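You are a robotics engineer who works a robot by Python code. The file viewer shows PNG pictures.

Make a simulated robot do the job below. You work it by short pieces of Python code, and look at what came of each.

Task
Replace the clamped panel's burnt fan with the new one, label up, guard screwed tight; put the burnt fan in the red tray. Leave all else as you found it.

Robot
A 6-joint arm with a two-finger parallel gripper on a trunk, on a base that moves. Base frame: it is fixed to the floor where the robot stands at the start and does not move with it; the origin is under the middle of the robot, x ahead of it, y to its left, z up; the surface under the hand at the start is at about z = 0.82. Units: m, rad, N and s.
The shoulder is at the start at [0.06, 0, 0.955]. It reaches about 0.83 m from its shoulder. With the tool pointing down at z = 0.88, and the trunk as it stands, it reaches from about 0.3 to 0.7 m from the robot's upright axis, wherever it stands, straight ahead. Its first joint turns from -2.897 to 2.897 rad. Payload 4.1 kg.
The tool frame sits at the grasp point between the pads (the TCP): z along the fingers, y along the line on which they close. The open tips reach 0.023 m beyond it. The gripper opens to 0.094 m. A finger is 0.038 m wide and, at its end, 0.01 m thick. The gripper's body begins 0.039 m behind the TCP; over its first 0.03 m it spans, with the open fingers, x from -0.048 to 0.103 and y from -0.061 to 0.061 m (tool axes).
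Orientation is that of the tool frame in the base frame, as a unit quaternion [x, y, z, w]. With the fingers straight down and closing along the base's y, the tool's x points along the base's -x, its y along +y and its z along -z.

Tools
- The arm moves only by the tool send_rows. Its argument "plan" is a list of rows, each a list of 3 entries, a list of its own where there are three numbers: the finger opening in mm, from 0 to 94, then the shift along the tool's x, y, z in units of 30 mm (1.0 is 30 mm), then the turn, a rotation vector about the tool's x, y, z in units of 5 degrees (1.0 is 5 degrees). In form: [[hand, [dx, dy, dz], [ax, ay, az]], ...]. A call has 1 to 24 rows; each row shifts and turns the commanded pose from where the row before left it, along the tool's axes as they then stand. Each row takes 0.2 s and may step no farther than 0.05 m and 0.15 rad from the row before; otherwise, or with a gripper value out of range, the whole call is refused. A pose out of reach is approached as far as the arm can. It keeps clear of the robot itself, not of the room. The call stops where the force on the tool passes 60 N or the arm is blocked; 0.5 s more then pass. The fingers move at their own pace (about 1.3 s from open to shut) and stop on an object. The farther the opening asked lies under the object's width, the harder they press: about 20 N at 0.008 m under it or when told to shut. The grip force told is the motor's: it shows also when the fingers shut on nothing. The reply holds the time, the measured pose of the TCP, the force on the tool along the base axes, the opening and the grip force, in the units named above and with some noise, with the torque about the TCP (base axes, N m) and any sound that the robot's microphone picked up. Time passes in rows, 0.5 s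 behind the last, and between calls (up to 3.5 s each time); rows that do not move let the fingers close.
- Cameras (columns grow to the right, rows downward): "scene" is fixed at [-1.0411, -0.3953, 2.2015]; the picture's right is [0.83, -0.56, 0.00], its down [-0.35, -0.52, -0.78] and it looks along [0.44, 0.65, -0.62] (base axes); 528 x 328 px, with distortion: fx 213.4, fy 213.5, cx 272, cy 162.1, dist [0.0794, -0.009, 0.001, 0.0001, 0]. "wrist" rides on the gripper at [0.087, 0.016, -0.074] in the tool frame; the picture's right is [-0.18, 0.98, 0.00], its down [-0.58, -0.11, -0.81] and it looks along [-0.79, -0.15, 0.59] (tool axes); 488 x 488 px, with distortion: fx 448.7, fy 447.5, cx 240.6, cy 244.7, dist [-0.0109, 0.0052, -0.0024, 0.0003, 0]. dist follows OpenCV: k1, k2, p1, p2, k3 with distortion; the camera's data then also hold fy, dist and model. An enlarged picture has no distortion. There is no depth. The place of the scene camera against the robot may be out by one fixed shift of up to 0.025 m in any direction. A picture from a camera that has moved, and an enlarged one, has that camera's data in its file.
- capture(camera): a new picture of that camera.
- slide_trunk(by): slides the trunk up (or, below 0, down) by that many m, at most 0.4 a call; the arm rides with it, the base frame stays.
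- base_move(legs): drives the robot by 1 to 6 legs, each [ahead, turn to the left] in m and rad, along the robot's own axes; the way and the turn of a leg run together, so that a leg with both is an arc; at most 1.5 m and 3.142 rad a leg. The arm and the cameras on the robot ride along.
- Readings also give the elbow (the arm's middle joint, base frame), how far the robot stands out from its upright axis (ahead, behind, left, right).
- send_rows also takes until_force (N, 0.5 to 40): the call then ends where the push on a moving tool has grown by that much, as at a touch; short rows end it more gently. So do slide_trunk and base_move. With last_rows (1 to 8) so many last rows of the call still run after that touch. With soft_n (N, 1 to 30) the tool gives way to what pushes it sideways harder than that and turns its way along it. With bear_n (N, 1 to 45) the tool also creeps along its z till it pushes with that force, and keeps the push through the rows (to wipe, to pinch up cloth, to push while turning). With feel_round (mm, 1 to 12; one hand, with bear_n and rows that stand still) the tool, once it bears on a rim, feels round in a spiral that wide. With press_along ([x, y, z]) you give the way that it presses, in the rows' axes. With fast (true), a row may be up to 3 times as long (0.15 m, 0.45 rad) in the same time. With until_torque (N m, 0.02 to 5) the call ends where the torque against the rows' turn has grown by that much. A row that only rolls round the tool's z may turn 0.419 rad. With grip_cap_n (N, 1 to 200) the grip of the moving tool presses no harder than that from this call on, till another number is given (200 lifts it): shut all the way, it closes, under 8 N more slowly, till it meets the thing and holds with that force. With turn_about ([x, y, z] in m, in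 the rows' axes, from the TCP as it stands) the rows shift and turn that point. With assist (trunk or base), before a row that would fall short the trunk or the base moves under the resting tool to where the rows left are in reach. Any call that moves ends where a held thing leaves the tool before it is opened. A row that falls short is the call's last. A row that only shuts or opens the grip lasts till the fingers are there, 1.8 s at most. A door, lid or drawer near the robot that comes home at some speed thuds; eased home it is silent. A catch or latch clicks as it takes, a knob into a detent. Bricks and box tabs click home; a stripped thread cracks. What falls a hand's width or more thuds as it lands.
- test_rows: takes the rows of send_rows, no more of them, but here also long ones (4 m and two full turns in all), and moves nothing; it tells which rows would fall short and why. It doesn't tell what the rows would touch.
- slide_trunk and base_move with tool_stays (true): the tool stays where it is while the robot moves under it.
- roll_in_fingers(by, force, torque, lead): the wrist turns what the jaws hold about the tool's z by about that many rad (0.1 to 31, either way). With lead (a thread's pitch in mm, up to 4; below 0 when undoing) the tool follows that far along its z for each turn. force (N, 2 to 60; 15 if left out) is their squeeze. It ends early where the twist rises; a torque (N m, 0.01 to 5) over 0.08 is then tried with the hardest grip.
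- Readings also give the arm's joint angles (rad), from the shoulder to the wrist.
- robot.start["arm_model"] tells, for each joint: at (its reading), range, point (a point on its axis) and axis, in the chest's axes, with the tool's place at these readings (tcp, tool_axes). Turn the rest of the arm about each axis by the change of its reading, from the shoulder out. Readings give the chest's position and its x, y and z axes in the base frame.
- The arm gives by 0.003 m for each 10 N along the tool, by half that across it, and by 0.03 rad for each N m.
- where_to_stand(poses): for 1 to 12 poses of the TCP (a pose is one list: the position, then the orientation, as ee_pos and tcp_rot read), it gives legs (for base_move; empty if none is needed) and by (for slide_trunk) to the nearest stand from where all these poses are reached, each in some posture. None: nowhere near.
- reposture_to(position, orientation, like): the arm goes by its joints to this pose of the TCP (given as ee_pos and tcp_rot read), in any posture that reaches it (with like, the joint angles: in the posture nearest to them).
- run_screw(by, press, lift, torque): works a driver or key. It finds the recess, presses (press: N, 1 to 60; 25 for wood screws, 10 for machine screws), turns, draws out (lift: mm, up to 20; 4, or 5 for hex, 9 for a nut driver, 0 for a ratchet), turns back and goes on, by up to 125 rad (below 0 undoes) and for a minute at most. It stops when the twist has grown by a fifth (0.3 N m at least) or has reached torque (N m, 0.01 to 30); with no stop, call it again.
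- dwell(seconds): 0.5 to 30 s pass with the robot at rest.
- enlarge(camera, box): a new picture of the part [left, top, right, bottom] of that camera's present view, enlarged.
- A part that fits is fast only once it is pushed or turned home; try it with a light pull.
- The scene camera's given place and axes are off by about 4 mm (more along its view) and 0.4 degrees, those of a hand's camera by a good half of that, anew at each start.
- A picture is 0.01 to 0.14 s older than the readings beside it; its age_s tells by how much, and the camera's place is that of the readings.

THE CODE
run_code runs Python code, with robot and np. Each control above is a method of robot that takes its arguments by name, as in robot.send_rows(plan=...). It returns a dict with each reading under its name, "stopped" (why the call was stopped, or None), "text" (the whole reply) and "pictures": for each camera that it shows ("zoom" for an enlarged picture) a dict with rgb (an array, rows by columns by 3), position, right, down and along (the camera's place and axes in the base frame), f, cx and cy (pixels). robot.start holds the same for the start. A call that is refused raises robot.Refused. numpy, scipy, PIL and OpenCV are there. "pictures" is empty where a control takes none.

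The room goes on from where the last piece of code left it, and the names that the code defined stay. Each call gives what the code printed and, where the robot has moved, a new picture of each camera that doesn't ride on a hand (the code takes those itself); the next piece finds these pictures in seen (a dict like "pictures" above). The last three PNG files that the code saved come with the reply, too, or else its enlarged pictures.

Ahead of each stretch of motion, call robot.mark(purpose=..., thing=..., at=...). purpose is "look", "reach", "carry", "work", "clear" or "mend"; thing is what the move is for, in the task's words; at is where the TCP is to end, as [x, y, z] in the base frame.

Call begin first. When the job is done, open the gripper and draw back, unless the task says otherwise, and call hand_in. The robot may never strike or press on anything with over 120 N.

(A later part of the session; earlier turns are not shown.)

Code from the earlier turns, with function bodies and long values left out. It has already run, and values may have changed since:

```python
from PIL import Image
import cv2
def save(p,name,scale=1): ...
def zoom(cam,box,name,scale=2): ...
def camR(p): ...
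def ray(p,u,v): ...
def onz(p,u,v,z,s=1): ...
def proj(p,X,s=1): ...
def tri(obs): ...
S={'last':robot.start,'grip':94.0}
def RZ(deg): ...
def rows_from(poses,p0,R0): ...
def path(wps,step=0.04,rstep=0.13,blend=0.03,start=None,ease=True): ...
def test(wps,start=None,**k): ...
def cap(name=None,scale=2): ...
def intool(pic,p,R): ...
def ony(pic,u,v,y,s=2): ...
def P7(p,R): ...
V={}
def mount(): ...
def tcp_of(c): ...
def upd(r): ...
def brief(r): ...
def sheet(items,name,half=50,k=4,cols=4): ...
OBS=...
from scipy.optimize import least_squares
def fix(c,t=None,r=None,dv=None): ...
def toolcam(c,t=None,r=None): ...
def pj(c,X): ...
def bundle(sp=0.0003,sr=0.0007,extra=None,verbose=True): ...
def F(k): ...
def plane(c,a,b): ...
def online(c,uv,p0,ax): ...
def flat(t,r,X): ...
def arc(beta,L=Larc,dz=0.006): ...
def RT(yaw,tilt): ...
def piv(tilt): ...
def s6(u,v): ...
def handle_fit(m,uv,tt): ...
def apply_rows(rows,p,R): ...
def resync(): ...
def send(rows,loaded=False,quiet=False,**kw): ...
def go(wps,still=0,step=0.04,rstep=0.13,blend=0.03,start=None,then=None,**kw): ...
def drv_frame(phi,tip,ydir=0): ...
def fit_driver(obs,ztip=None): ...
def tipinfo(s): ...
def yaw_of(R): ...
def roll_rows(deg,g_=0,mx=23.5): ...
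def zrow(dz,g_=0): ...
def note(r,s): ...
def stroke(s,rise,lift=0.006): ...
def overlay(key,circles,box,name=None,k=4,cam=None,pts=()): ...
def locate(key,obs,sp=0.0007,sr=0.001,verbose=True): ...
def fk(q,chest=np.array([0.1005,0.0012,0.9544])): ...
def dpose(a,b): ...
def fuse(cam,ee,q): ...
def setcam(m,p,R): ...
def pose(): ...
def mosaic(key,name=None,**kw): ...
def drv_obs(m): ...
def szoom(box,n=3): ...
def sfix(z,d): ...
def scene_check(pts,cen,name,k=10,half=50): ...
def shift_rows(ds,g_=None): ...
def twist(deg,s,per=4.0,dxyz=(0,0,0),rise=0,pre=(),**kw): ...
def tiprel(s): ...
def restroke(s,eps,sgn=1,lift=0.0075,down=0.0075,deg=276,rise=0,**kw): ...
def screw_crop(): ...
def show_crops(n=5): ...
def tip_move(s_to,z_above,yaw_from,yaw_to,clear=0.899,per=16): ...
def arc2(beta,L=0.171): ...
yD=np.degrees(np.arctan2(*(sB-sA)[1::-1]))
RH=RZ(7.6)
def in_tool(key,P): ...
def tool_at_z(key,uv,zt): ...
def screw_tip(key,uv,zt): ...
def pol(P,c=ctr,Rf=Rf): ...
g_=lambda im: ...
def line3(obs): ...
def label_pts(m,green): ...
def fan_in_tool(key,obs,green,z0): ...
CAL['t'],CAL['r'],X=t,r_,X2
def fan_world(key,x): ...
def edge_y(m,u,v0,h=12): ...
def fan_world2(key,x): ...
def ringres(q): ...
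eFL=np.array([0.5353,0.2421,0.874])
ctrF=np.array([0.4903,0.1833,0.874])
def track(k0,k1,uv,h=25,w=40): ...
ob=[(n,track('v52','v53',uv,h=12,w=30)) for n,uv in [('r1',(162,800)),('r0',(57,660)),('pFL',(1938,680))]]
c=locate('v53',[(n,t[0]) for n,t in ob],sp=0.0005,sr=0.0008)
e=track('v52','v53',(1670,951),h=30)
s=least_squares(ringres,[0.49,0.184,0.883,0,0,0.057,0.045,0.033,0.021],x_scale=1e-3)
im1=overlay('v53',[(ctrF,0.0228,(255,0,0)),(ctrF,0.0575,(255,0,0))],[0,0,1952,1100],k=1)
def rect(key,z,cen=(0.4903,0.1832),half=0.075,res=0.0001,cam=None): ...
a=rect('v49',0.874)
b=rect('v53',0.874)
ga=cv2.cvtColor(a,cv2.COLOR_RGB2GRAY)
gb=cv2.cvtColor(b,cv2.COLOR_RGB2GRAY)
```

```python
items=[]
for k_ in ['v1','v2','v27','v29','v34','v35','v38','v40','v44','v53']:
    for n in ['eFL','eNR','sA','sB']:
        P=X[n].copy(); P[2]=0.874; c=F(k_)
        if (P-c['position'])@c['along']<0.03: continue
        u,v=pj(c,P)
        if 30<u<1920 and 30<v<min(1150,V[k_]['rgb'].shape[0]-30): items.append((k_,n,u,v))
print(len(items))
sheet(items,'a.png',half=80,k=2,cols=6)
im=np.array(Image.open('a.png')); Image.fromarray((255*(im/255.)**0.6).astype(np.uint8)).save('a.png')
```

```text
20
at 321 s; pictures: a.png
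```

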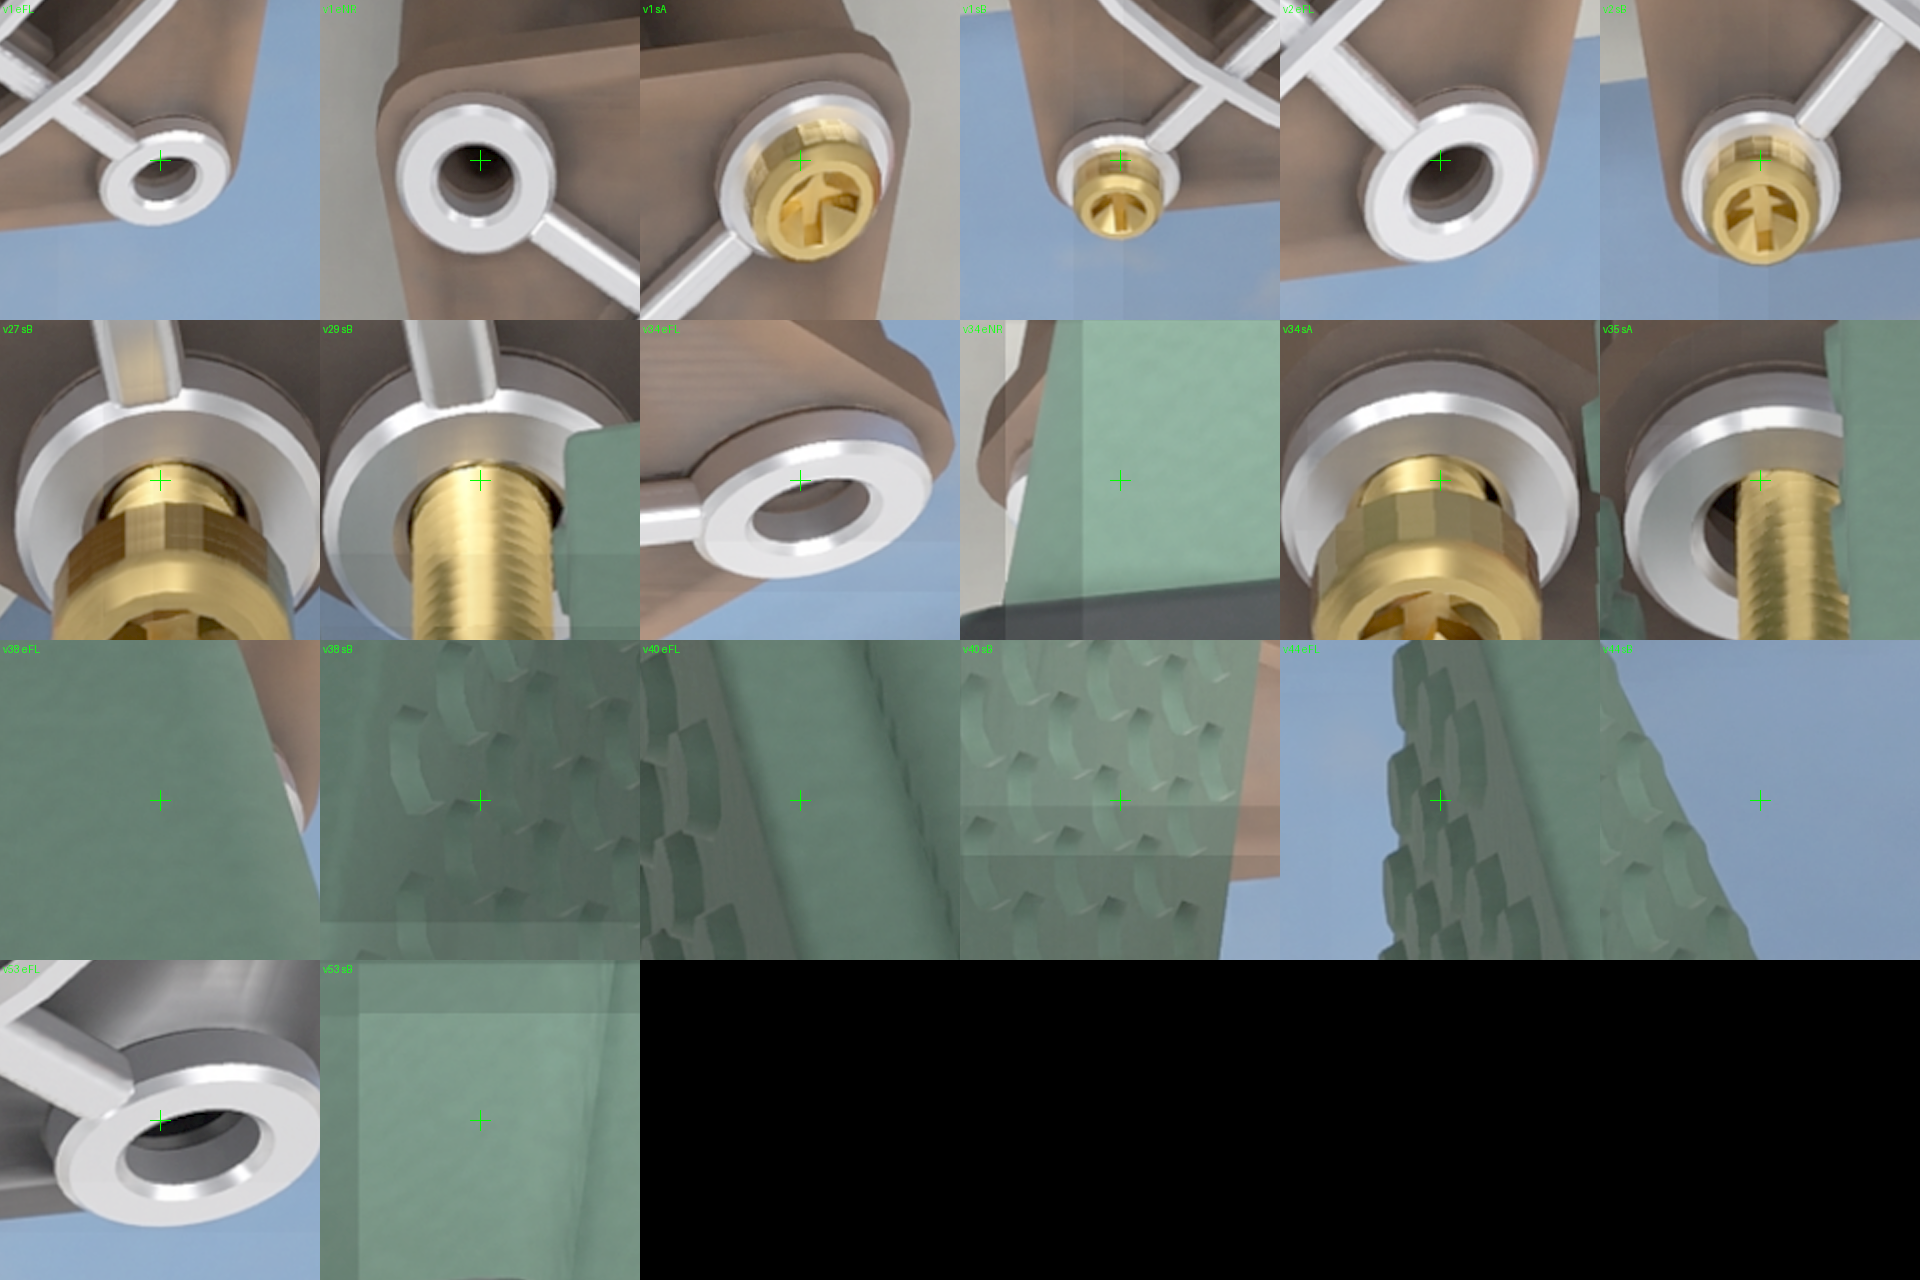

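```python
tiles=[]
for k_ in ['v38','v40','v49','v51','v52','v53']:
    a=rect(k_,0.874,half=0.03,res=0.0001).copy(); a=(255*(a/255.)**0.6).astype(np.uint8)
    for t in np.linspace(0,2*np.pi,60,endpoint=False):
        cv2.circle(a,(int(round(300+200*np.cos(t))),int(round(300+200*np.sin(t)))),1,(255,0,0),-1)
    cv2.putText(a,k_,(5,20),0,0.7,(255,255,0),2); tiles.append(a)
Image.fromarray(np.vstack([np.hstack(tiles[:3]),np.hstack(tiles[3:])])).save('a.png')
for k_ in ['v38','v40','v49']: print(k_,V[k_].get('dv'),OBS[k_])
```

```text
v38 [-0.     -0.0001 -0.0001  0.      0.0002  0.0003] {'pFR': (48, 820), 'pFL': (1876, 564), 'r1': (209, 697), 'r2': (52, 721), 'r0': (115, 559)}
v40 [ 0.0002  0.0002 -0.0005 -0.0003  0.      0.0002] {'pFR': (16, 858), 'pFL': (1911, 623), 'r1': (179, 739), 'r2': (17, 763), 'r0': (79, 600)}
v49 None {'r1': (119, 921)}
at 321 s; pictures: a.png
```

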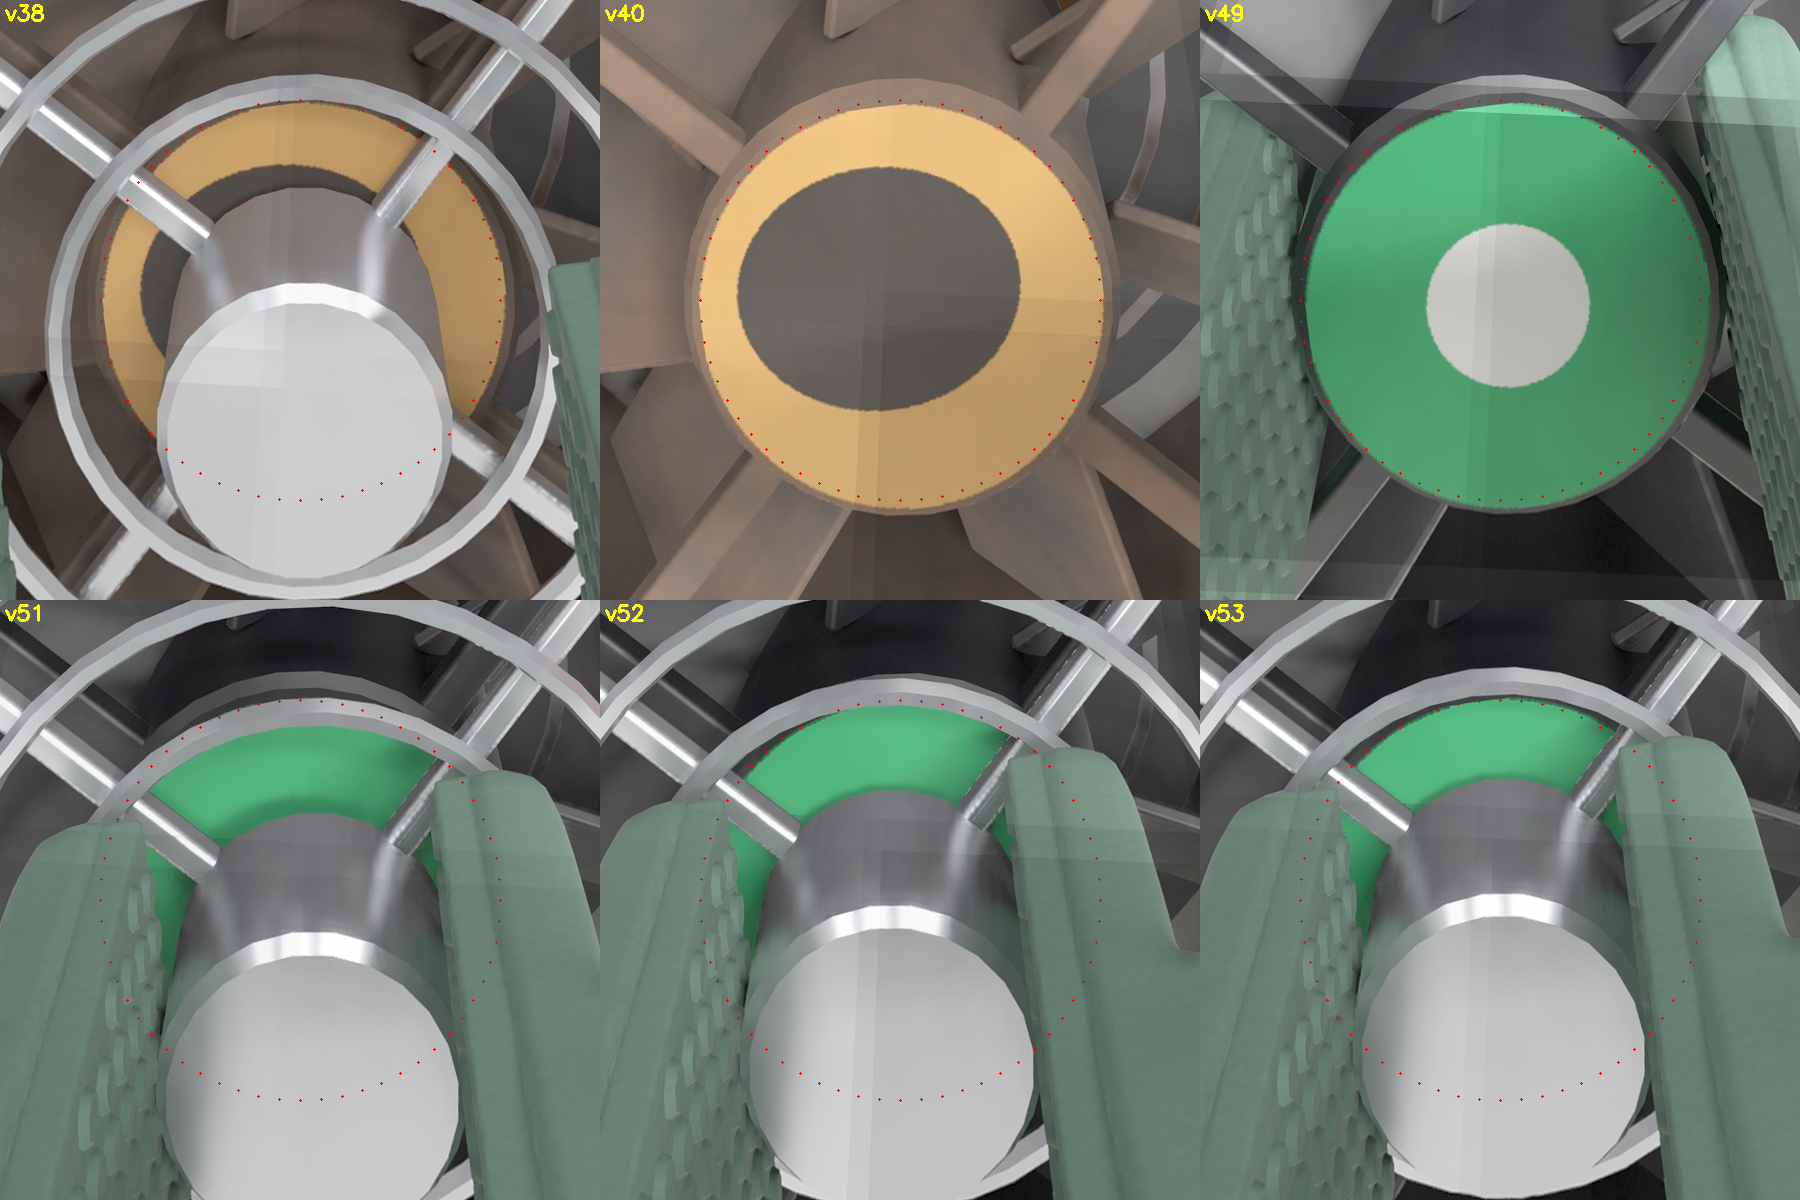

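```python
r=send(shift_rows([[0.0007,0.0,0]]),loaded=True)
m=mosaic('v54'); print(pose()[0],yaw_of(pose()[1]))
ob=[(n,track('v52','v54',uv,h=12,w=30)) for n,uv in [('r1',(162,800)),('r0',(57,660)),('pFL',(1938,680))]]; print(ob)
c=locate('v54',[(n,t[0]) for n,t in ob],sp=0.0005,sr=0.0008)
print('tcp',tcp_of(V['v54'])[0]+V['v54']['dv'][:3]); e=track('v52','v54',(1670,951),h=30); print(e)
print('eye',onz(c,*e[0],0.877)); dz=0; s=least_squares(ringres,[0.49,0.184,0.883,0,0,0.057,0.045,0.033,0.021],x_scale=1e-3); print(s.x.round(4))
im1=overlay('v54',[(eFL,0.0032,(255,0,0)),(eFL,0.0062,(255,0,0))],[1580,850,1780,1000],k=5)
Image.fromarray((255*(im1/255.)**0.6).astype(np.uint8)).save('a.png')
im1=overlay('v54',[(ctrF,0.0228,(255,0,0)),(ctrF,0.0575,(255,0,0))],[0,0,1952,1100],k=1)
Image.fromarray((255*(im1/255.)**0.6).astype(np.uint8)).save('b.png')
```

```text
t 321.4 pos [0.4904 0.183  0.9037] z [-0.0004  0.0002 -1.    ] yaw 7.81 F [0.1, -0.2, 0.2] M [-0.01, 0.01, 0.03] w 0.0246 gf 20.1 stop None
[0.4904 0.183  0.9037] 7.807482528000332
[('r1', ((157, 801), 0.993)), ('r0', ((52, 662), 0.991)), ('pFL', ((1932, 681), 0.994))]
v54 pose correction [ 0.17  0.12  0.39 -0.44 -0.03  0.49] res [-0.6  0.1  0.5  0.5  0.1 -0.5]
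tcp [0.4906 0.1832 0.9041]
((1670, 951), 0.995)
eye [0.5353 0.2421 0.877 ]
[ 0.4902  0.1832  0.8793 -0.001   0.0048  0.0567  0.0461  0.035   0.0242]
at 321 s; pictures: scene, a.png, b.png
```

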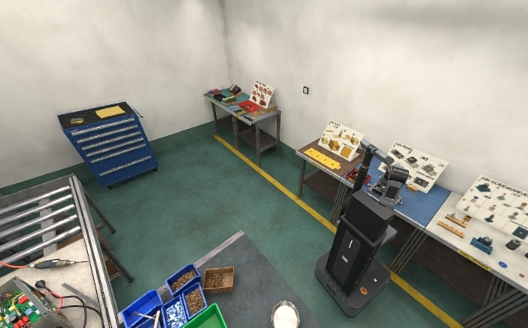

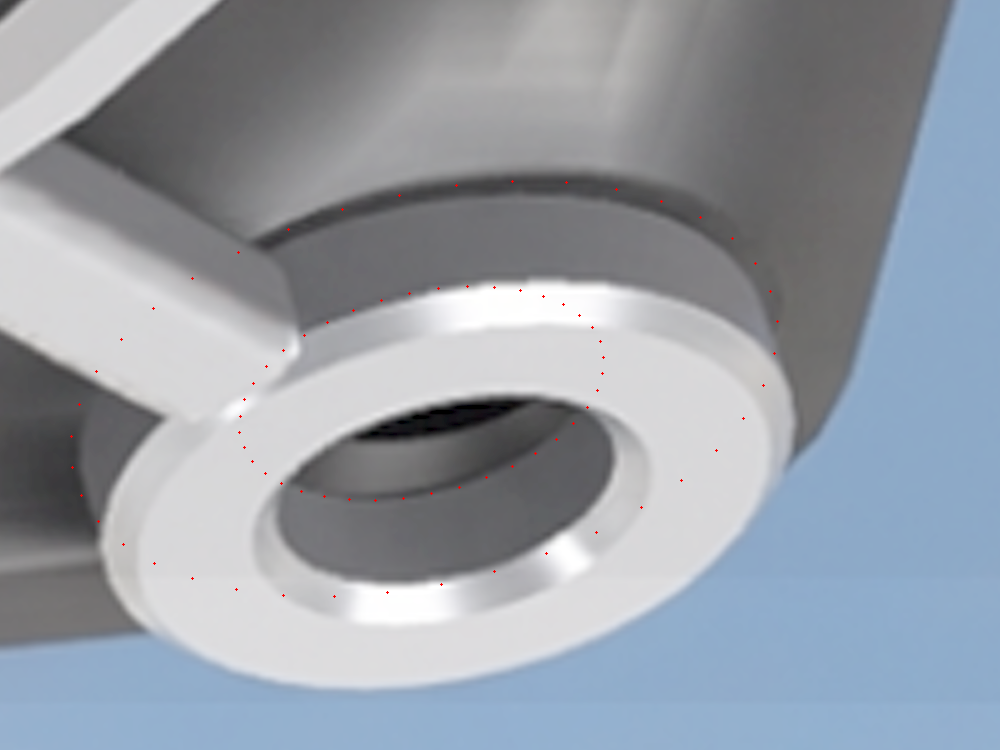

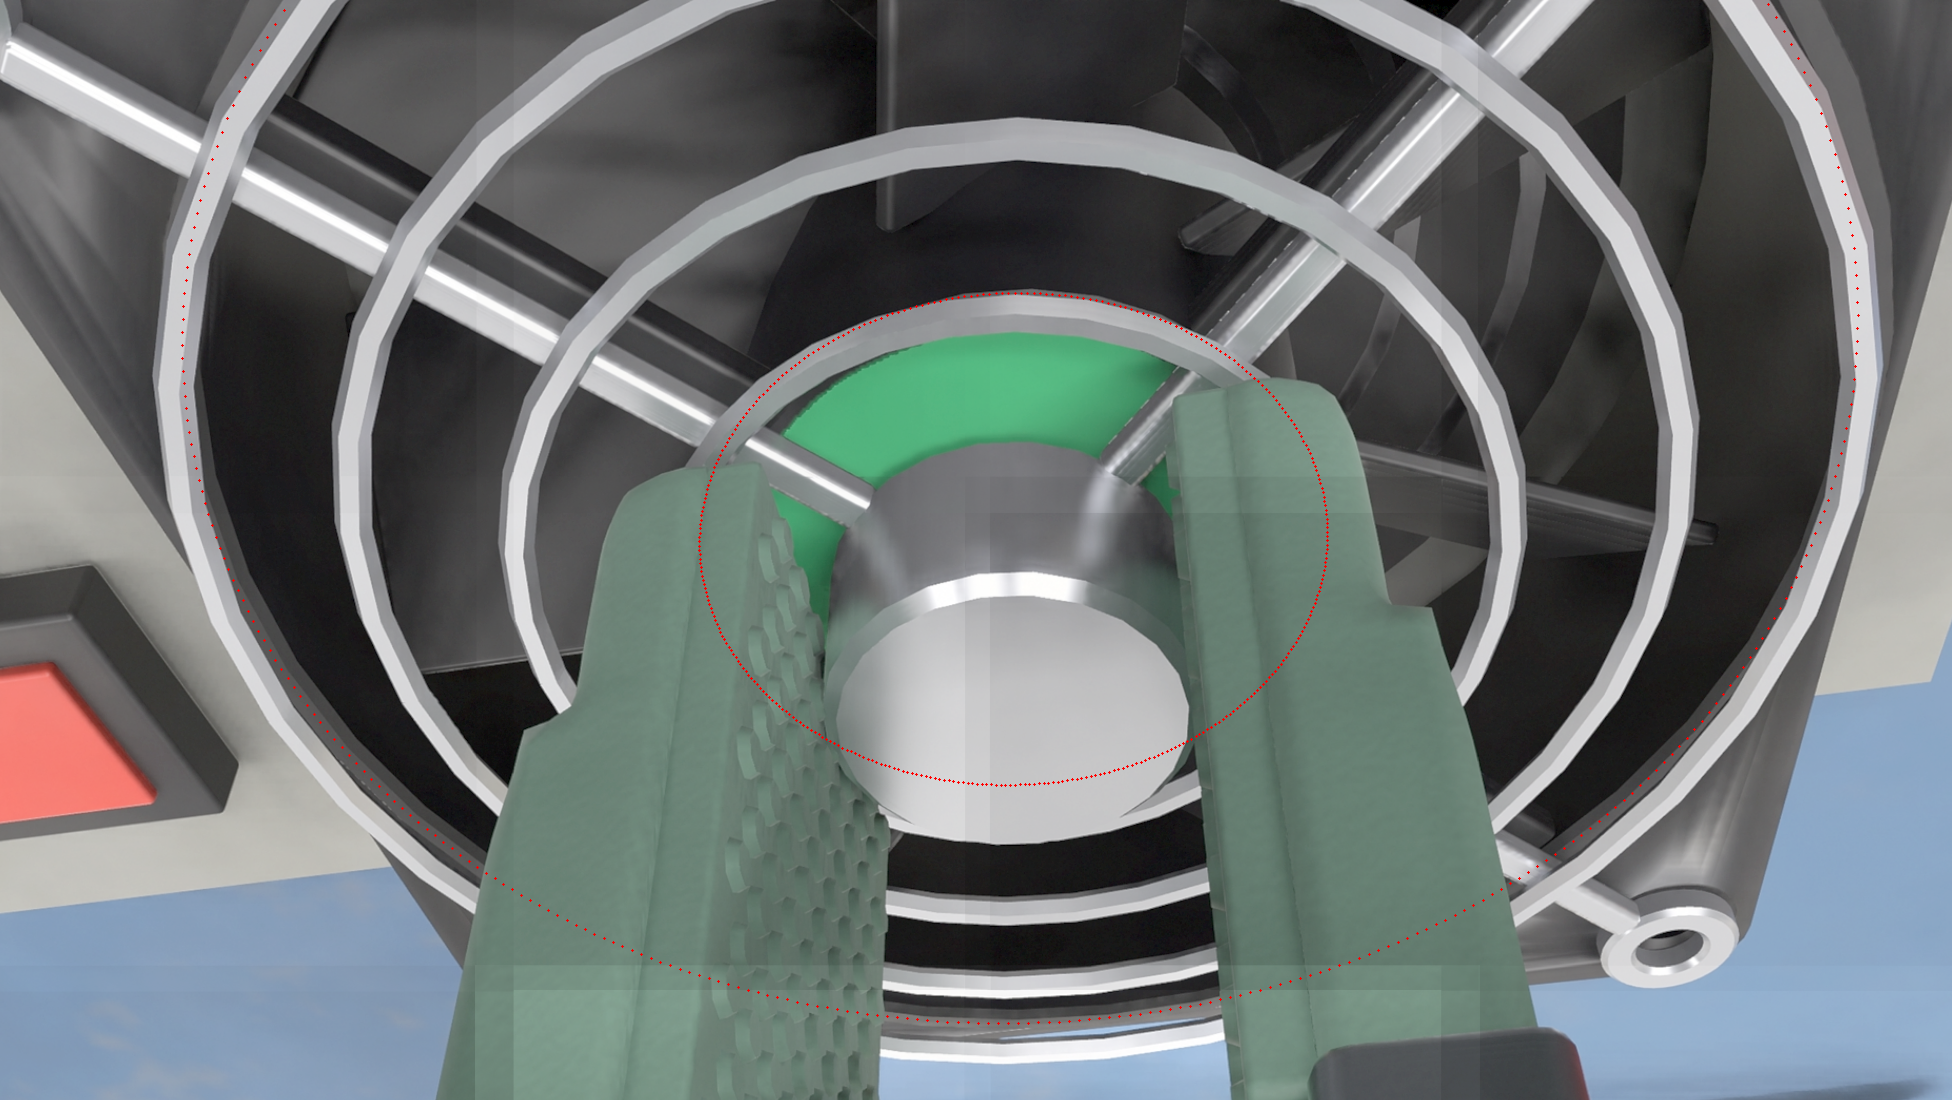

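```python
p=pose()[0]
robot.mark(purpose='clear',thing='guard',at=[float(p[0]),float(p[1]),0.93])
r=send([[40.0,[0,0,0],[0,0,0]]],loaded=True)
gB=np.array([0.740,0.0498,0.8922])+0.0048*np.array([np.cos(np.radians(7.6)),np.sin(np.radians(7.6)),0]); print(gB)
robot.mark(purpose='reach',thing='guard screw',at=[float(x) for x in gB])
cp=S['cmd'][0]
r=go([(np.array([cp[0],cp[1],0.935]),RH,40),(np.array([0.62,0.116,0.945]),RH,28),(np.array([gB[0],gB[1],0.935]),RH,20),(gB+[0,0,0.014],RH,20)],blend=0.015)
m=mosaic('v55','a.png'); print(pose()[0])
```

```text
t 322.2 pos [0.4904 0.1831 0.9037] z [-0.0004  0.0002 -1.    ] yaw 7.81 F [-0.3, -0.2, 0.8] M [-0.03, -0.02, 0.01] w 0.0398 gf 0.0 stop None
   > mean force: [-0.11, -0.02, 0.11]
[0.7448 0.0504 0.8922]
t 324.7 pos [0.7445 0.0502 0.9066] z [-0.0066  0.0016 -1.    ] yaw 7.43 F [0.4, -0.4, 0.4] M [-0.02, 0.04, 0.0] w 0.0219 gf 0.1 stop None
[0.7445 0.0502 0.9066]
at 325 s; pictures: scene, a.png
```

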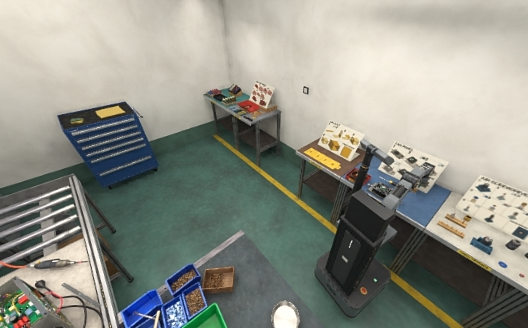

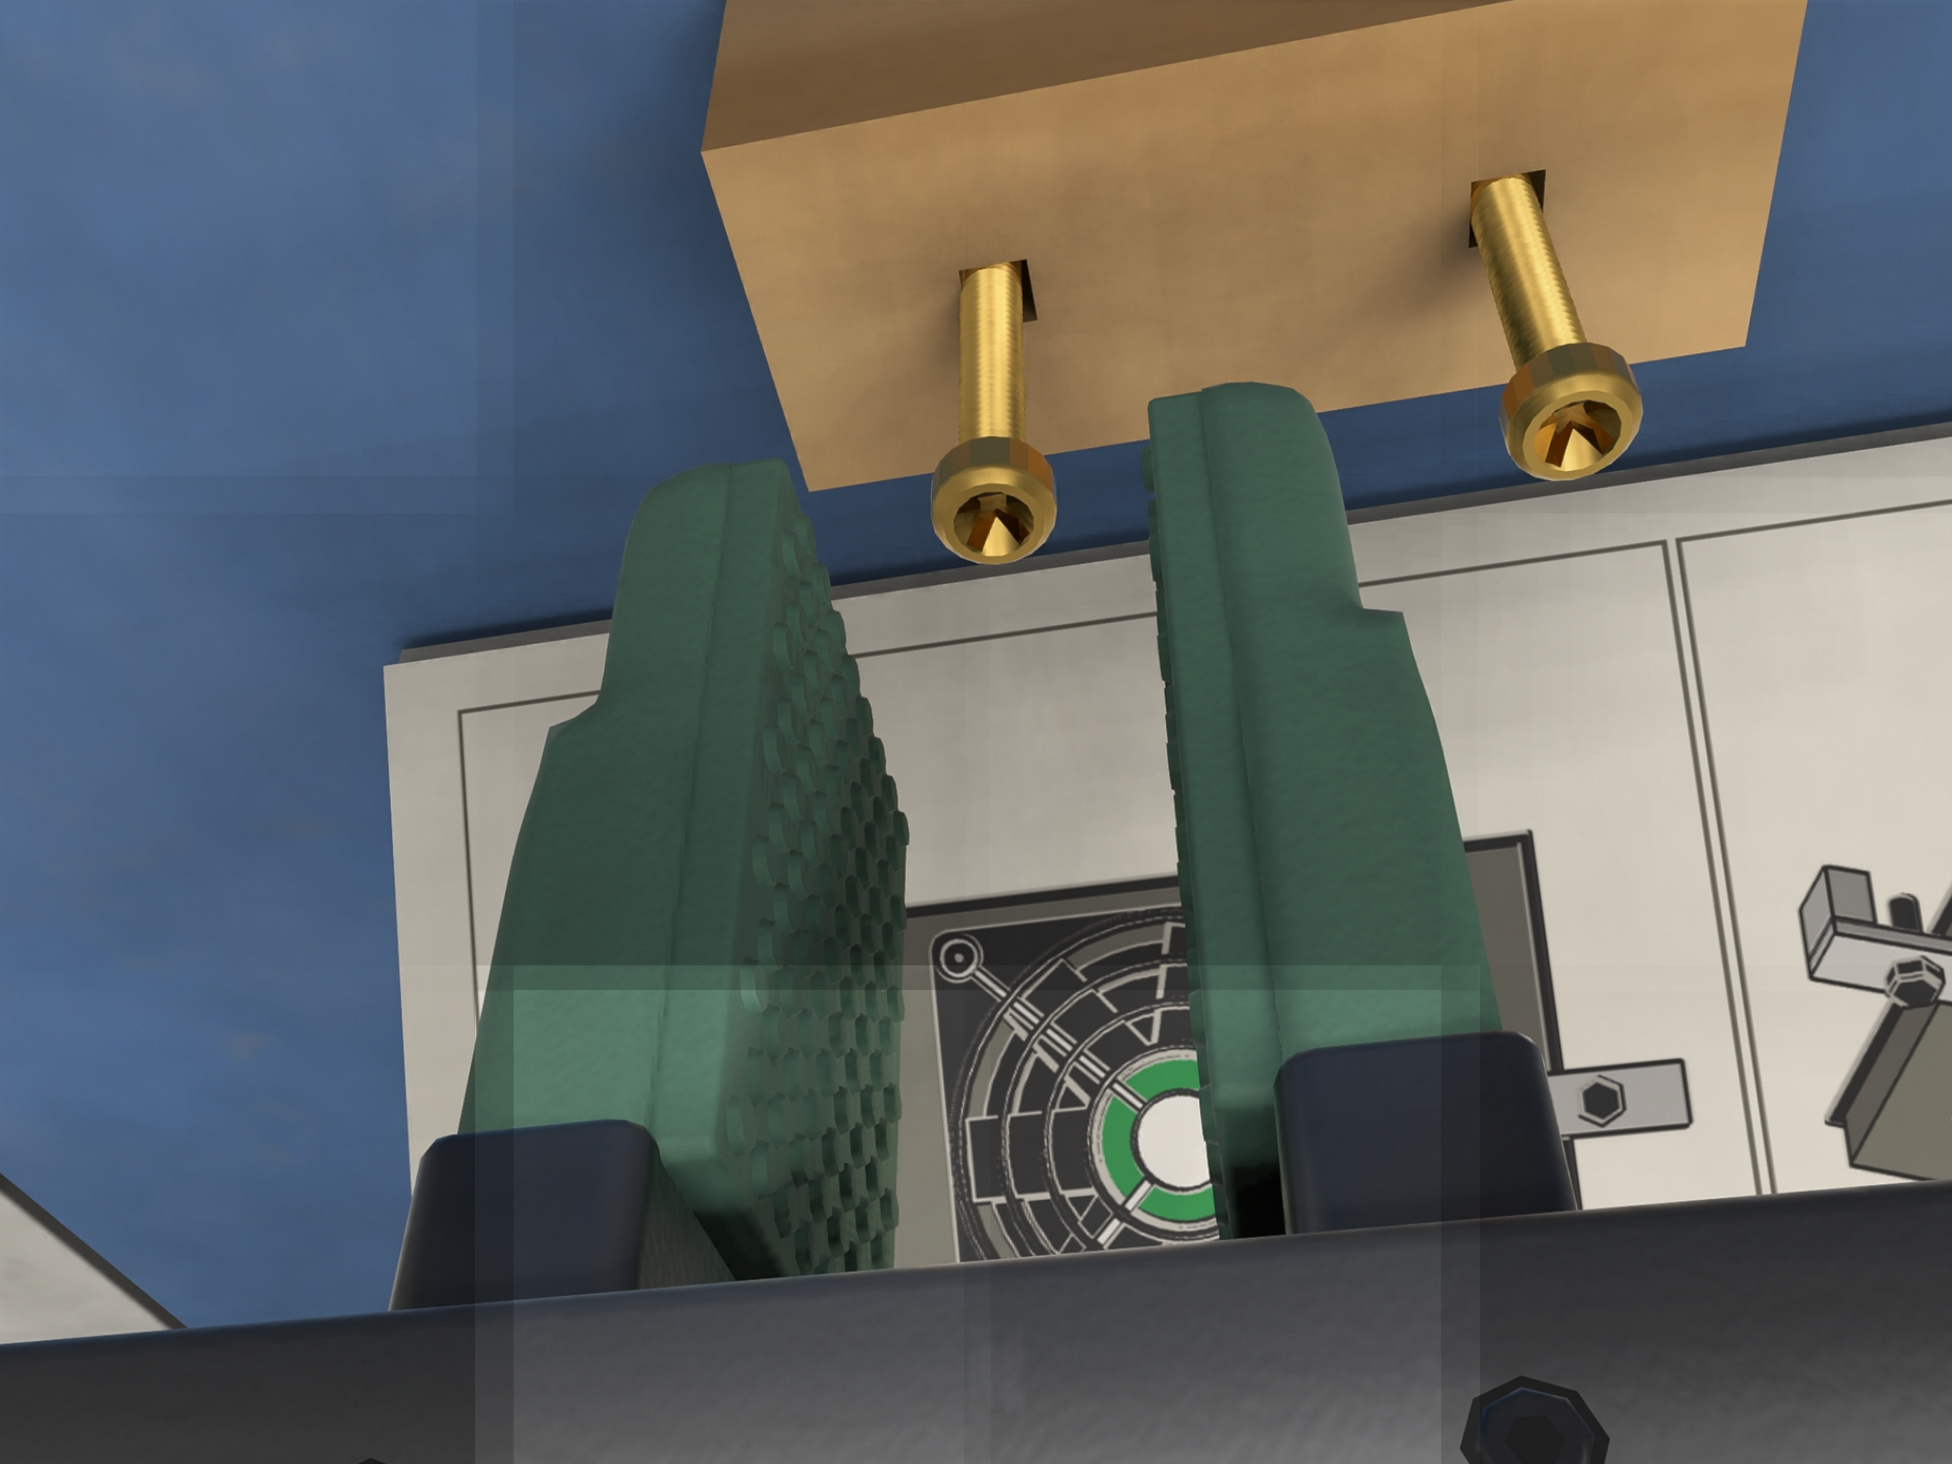

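```python
c=locate('v55',[('b1',(702,152)),('b4',(809,491)),('b3',(1746,346))],sp=0.0005,sr=0.0008)
for z in (0.875,0.8755,0.876): print(z,onz(c,994,523,z),onz(c,1574,432,z))
print([onz(c,*uv,0.848).round(4) for uv in [(959,271),(1027,259),(1037,320),(1471,183),(1545,169),(1469,247)]])
for uvs in [[(932,515),(1057,515)],[(1503,435),(1643,415)]]:
    for z in (0.874,0.875): print(z,np.linalg.norm(onz(c,*uvs[0],z)-onz(c,*uvs[1],z)))
im=overlay('v55',[(onz(c,994,523,0.8755),0.0036,(0,255,0)),(onz(c,994,523,0.8755)-[0,0,0.004],0.00425,(255,0,0)),(onz(c,1574,432,0.8755),0.0036,(0,255,0)),(onz(c,1574,432,0.8755)-[0,0,0.004],0.00425,(255,0,0))],[900,150,1700,600],'a.png',k=2.4)
print(S['cmd'][0],S['cmd'][1].apply([0,0,1]))
```

```text
v55 pose correction [ 0.23 -0.13 -0.33 -0.   -0.11 -0.15] res [-0.1 -0.6  0.6  0.5 -0.5  0.2]
0.875 [0.741  0.0492 0.875 ] [0.7354 0.0894 0.875 ]
0.8755 [0.7406 0.0492 0.8755] [0.735  0.0892 0.8755]
0.876 [0.7402 0.0492 0.876 ] [0.7346 0.089  0.876 ]
[array([0.7376, 0.0467, 0.848 ]), array([0.7369, 0.0522, 0.848 ]), array([0.7423, 0.0529, 0.848 ]), array([0.7324, 0.0863, 0.848 ]), array([0.7316, 0.0917, 0.848 ]), array([0.7377, 0.087 , 0.848 ])]
0.874 0.009089888178995104
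0.875 0.009003490137899054
0.874 0.009377163475170019
0.875 0.009288034924924027
[0.7446 0.0503 0.9064] [-0.0033  0.0008 -1.    ]
at 325 s; pictures: a.png
```

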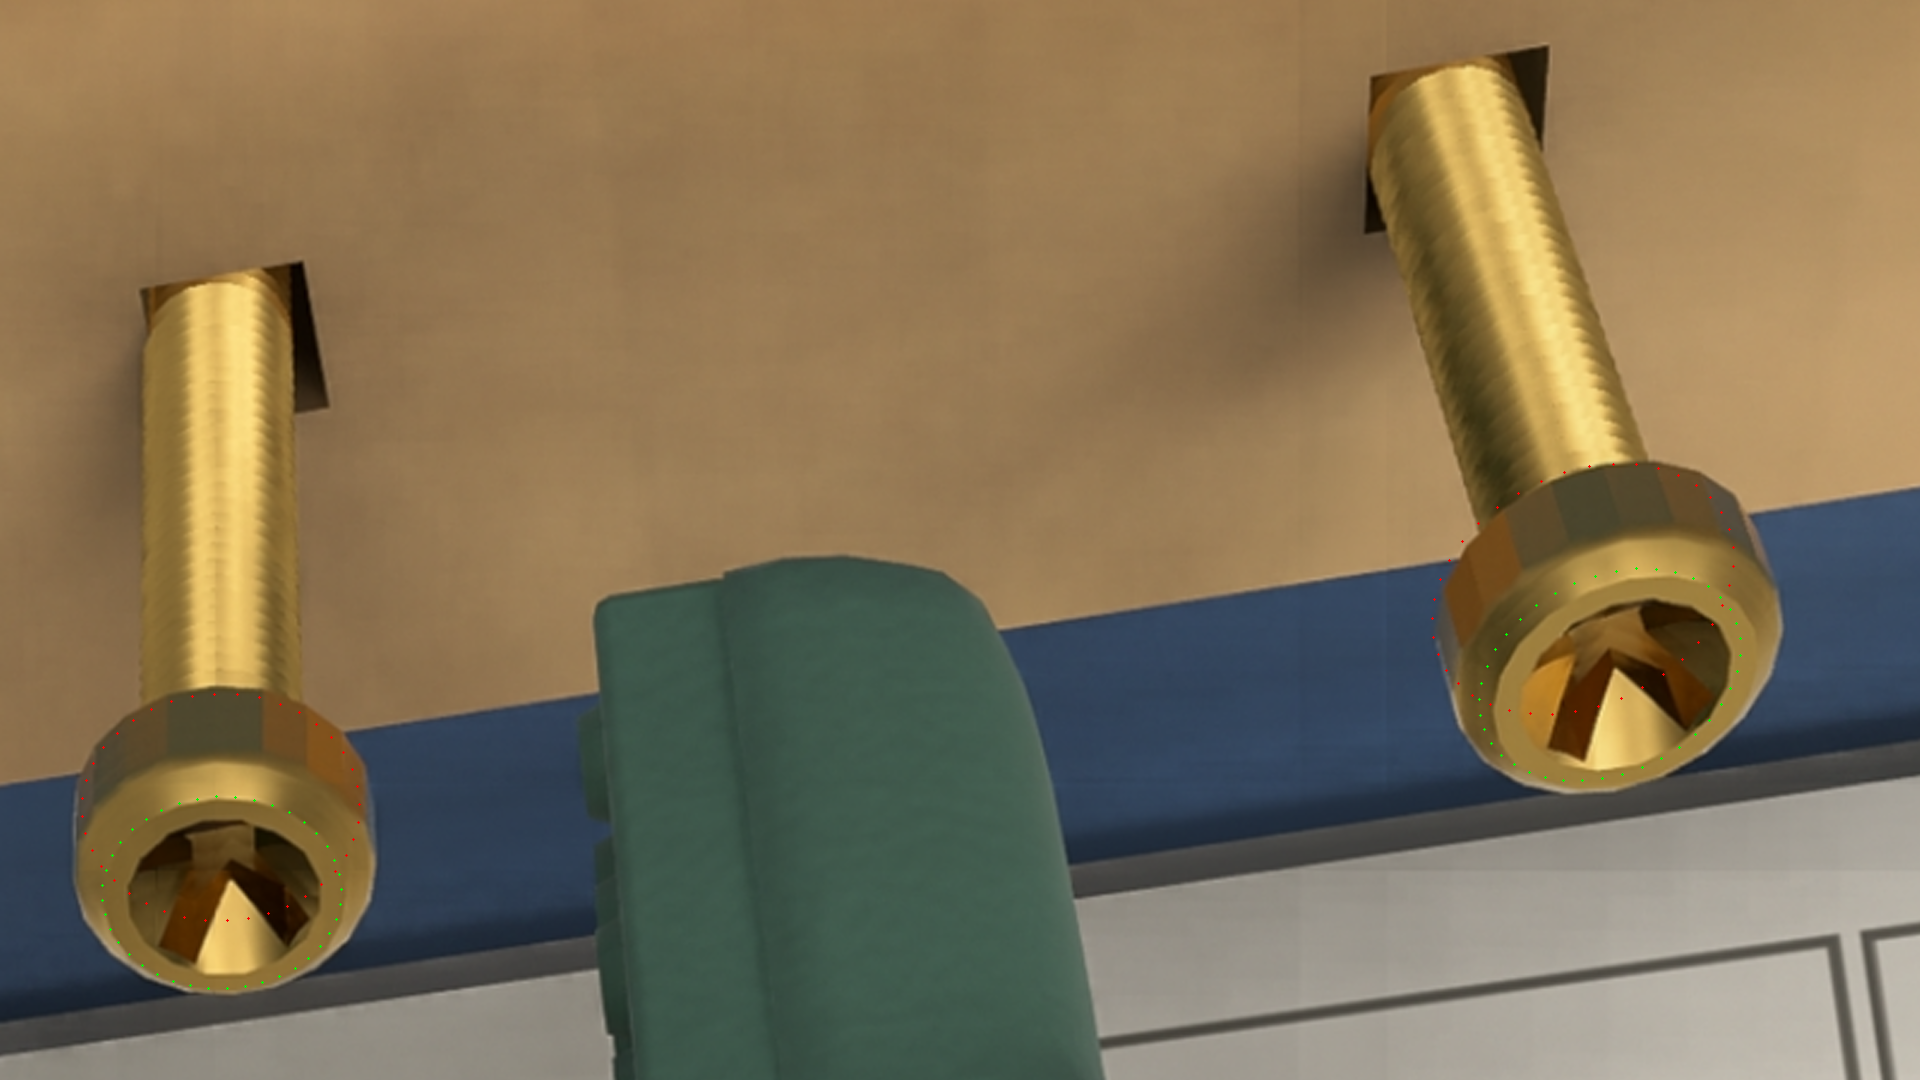

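```python
r=go([(gB,RH,20)],step=0.008,then=0)
print(pose()[0]); 
sB=np.array([0.549,0.1383,0.881]); sA=np.array([0.4311,0.2283,0.881]); RD=RZ(yD)
uD=np.array([np.cos(np.radians(yD)),np.sin(np.radians(yD)),0])
pB=sB+0.0046*uD; pB[2]=0.9495
assert 0.005<r['grip_width']<0.011
robot.mark(purpose='carry',thing='guard screw',at=[float(pB[0]),float(pB[1]),0.901])
r=send(shift_rows([[0,0,0.004],[0,0,0.008],[0,0,0.01],[0,0,0.01]],0),loaded=True,until_force=4)
if not r['stopped']:
    cp=S['cmd'][0]
    r=go([(np.array([cp[0]-0.01,cp[1]+0.004,0.962]),RH,0),(np.array([pB[0],pB[1],0.964]),RD,0),(pB,RD,0)],blend=0.012)
m=mosaic('v56','a.png'); print(pose()[0])
```

```text
t 326.4 pos [0.7453 0.0512 0.8916] z [ 0.0033 -0.0026 -1.    ] yaw 7.84 F [0.2, -1.3, 0.0] M [0.02, -0.01, -0.03] w 0.0081 gf 20.1 stop None
[0.7453 0.0512 0.8916]
t 328.1 pos [0.7463 0.0509 0.9236] z [ 0.0036 -0.0028 -1.    ] yaw 7.87 F [0.1, 0.3, 0.1] M [-0.01, 0.0, 0.0] w 0.008 gf 19.4 stop None
t 330.4 pos [0.5517 0.1376 0.9507] z [-0.0001  0.0024 -1.    ] yaw -37.29 F [-0.1, 0.4, -0.3] M [0.0, 0.0, 0.01] w 0.008 gf 19.8 stop None
[0.5517 0.1376 0.9507]
at 330 s; pictures: scene, a.png
```

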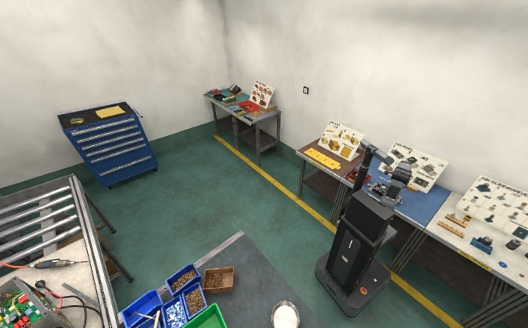

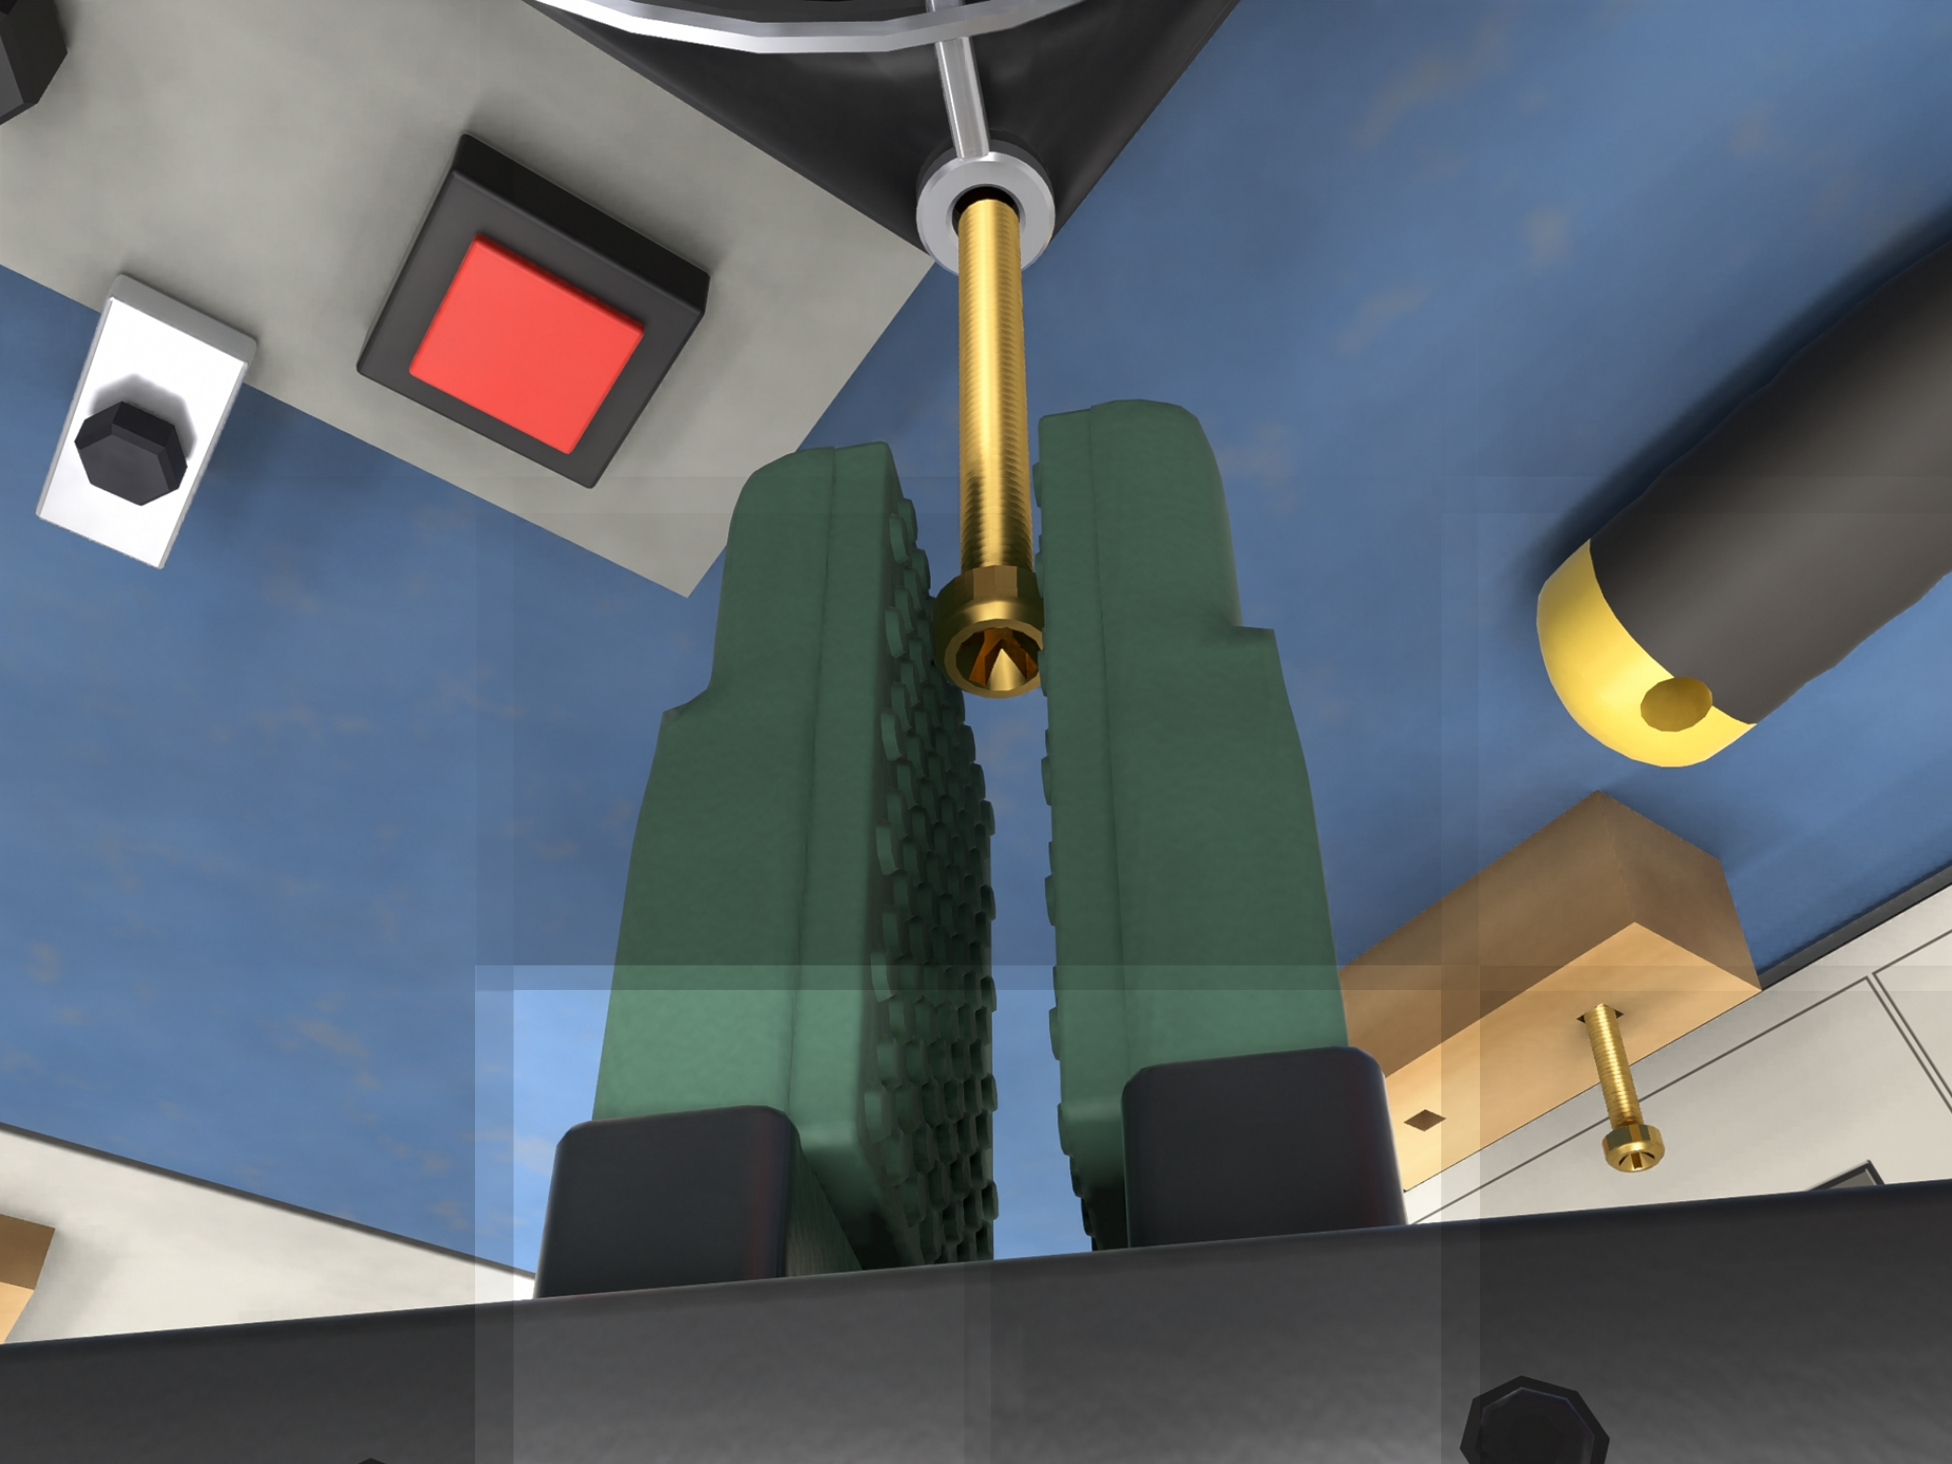

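```python
c=locate('v56',[('pFR',(688,597)),('h1',(1425,1120)),('b2',(1634,922)),('b3',(1761,990)),('r1',(645,325)),('r2',(571,455))],sp=0.0005,sr=0.0008)
eB=onz(c,986,217,0.877); print('eye B',eB,'in tool',in_tool('v56',eB))
for zt in (0.0155,0.016,0.0165): print('head',tool_at_z('v56',(997,657),zt).round(4),'tip',screw_tip('v56',(989,198),zt+0.0514).round(4))
im=overlay('v56',[(eB,0.0032,(0,255,0)),(eB,0.0055,(0,255,0)),([*sB[:2],0.874],0.0063,(255,0,0))],[880,110,1100,300],k=6)
Image.fromarray((255*(im/255.)**0.6).astype(np.uint8)).save('a.png')
print('driver hole',onz(c,1676,704,X['hh'][2]))
```

```text
v56 pose correction [ 0.52 -0.39 -0.3   0.31  0.29  0.08] res [-0.6 -1.7 -0.7 -0.2  0.6 -0.2  0.4 -0.1  0.5  3.6 -0.3 -2. ]
eye B [0.5496 0.1381 0.877 ] in tool [ 0.0025 -0.0011  0.0734]
head [ 0.0054 -0.      0.0155] tip [ 0.0055 -0.0003  0.0669]
head [ 0.0049 -0.0001  0.016 ] tip [ 0.0052 -0.0004  0.0674]
head [ 0.0044 -0.0002  0.0165] tip [ 0.0049 -0.0004  0.0679]
driver hole [0.6744 0.1379 0.8516]
at 330 s; pictures: a.png
```

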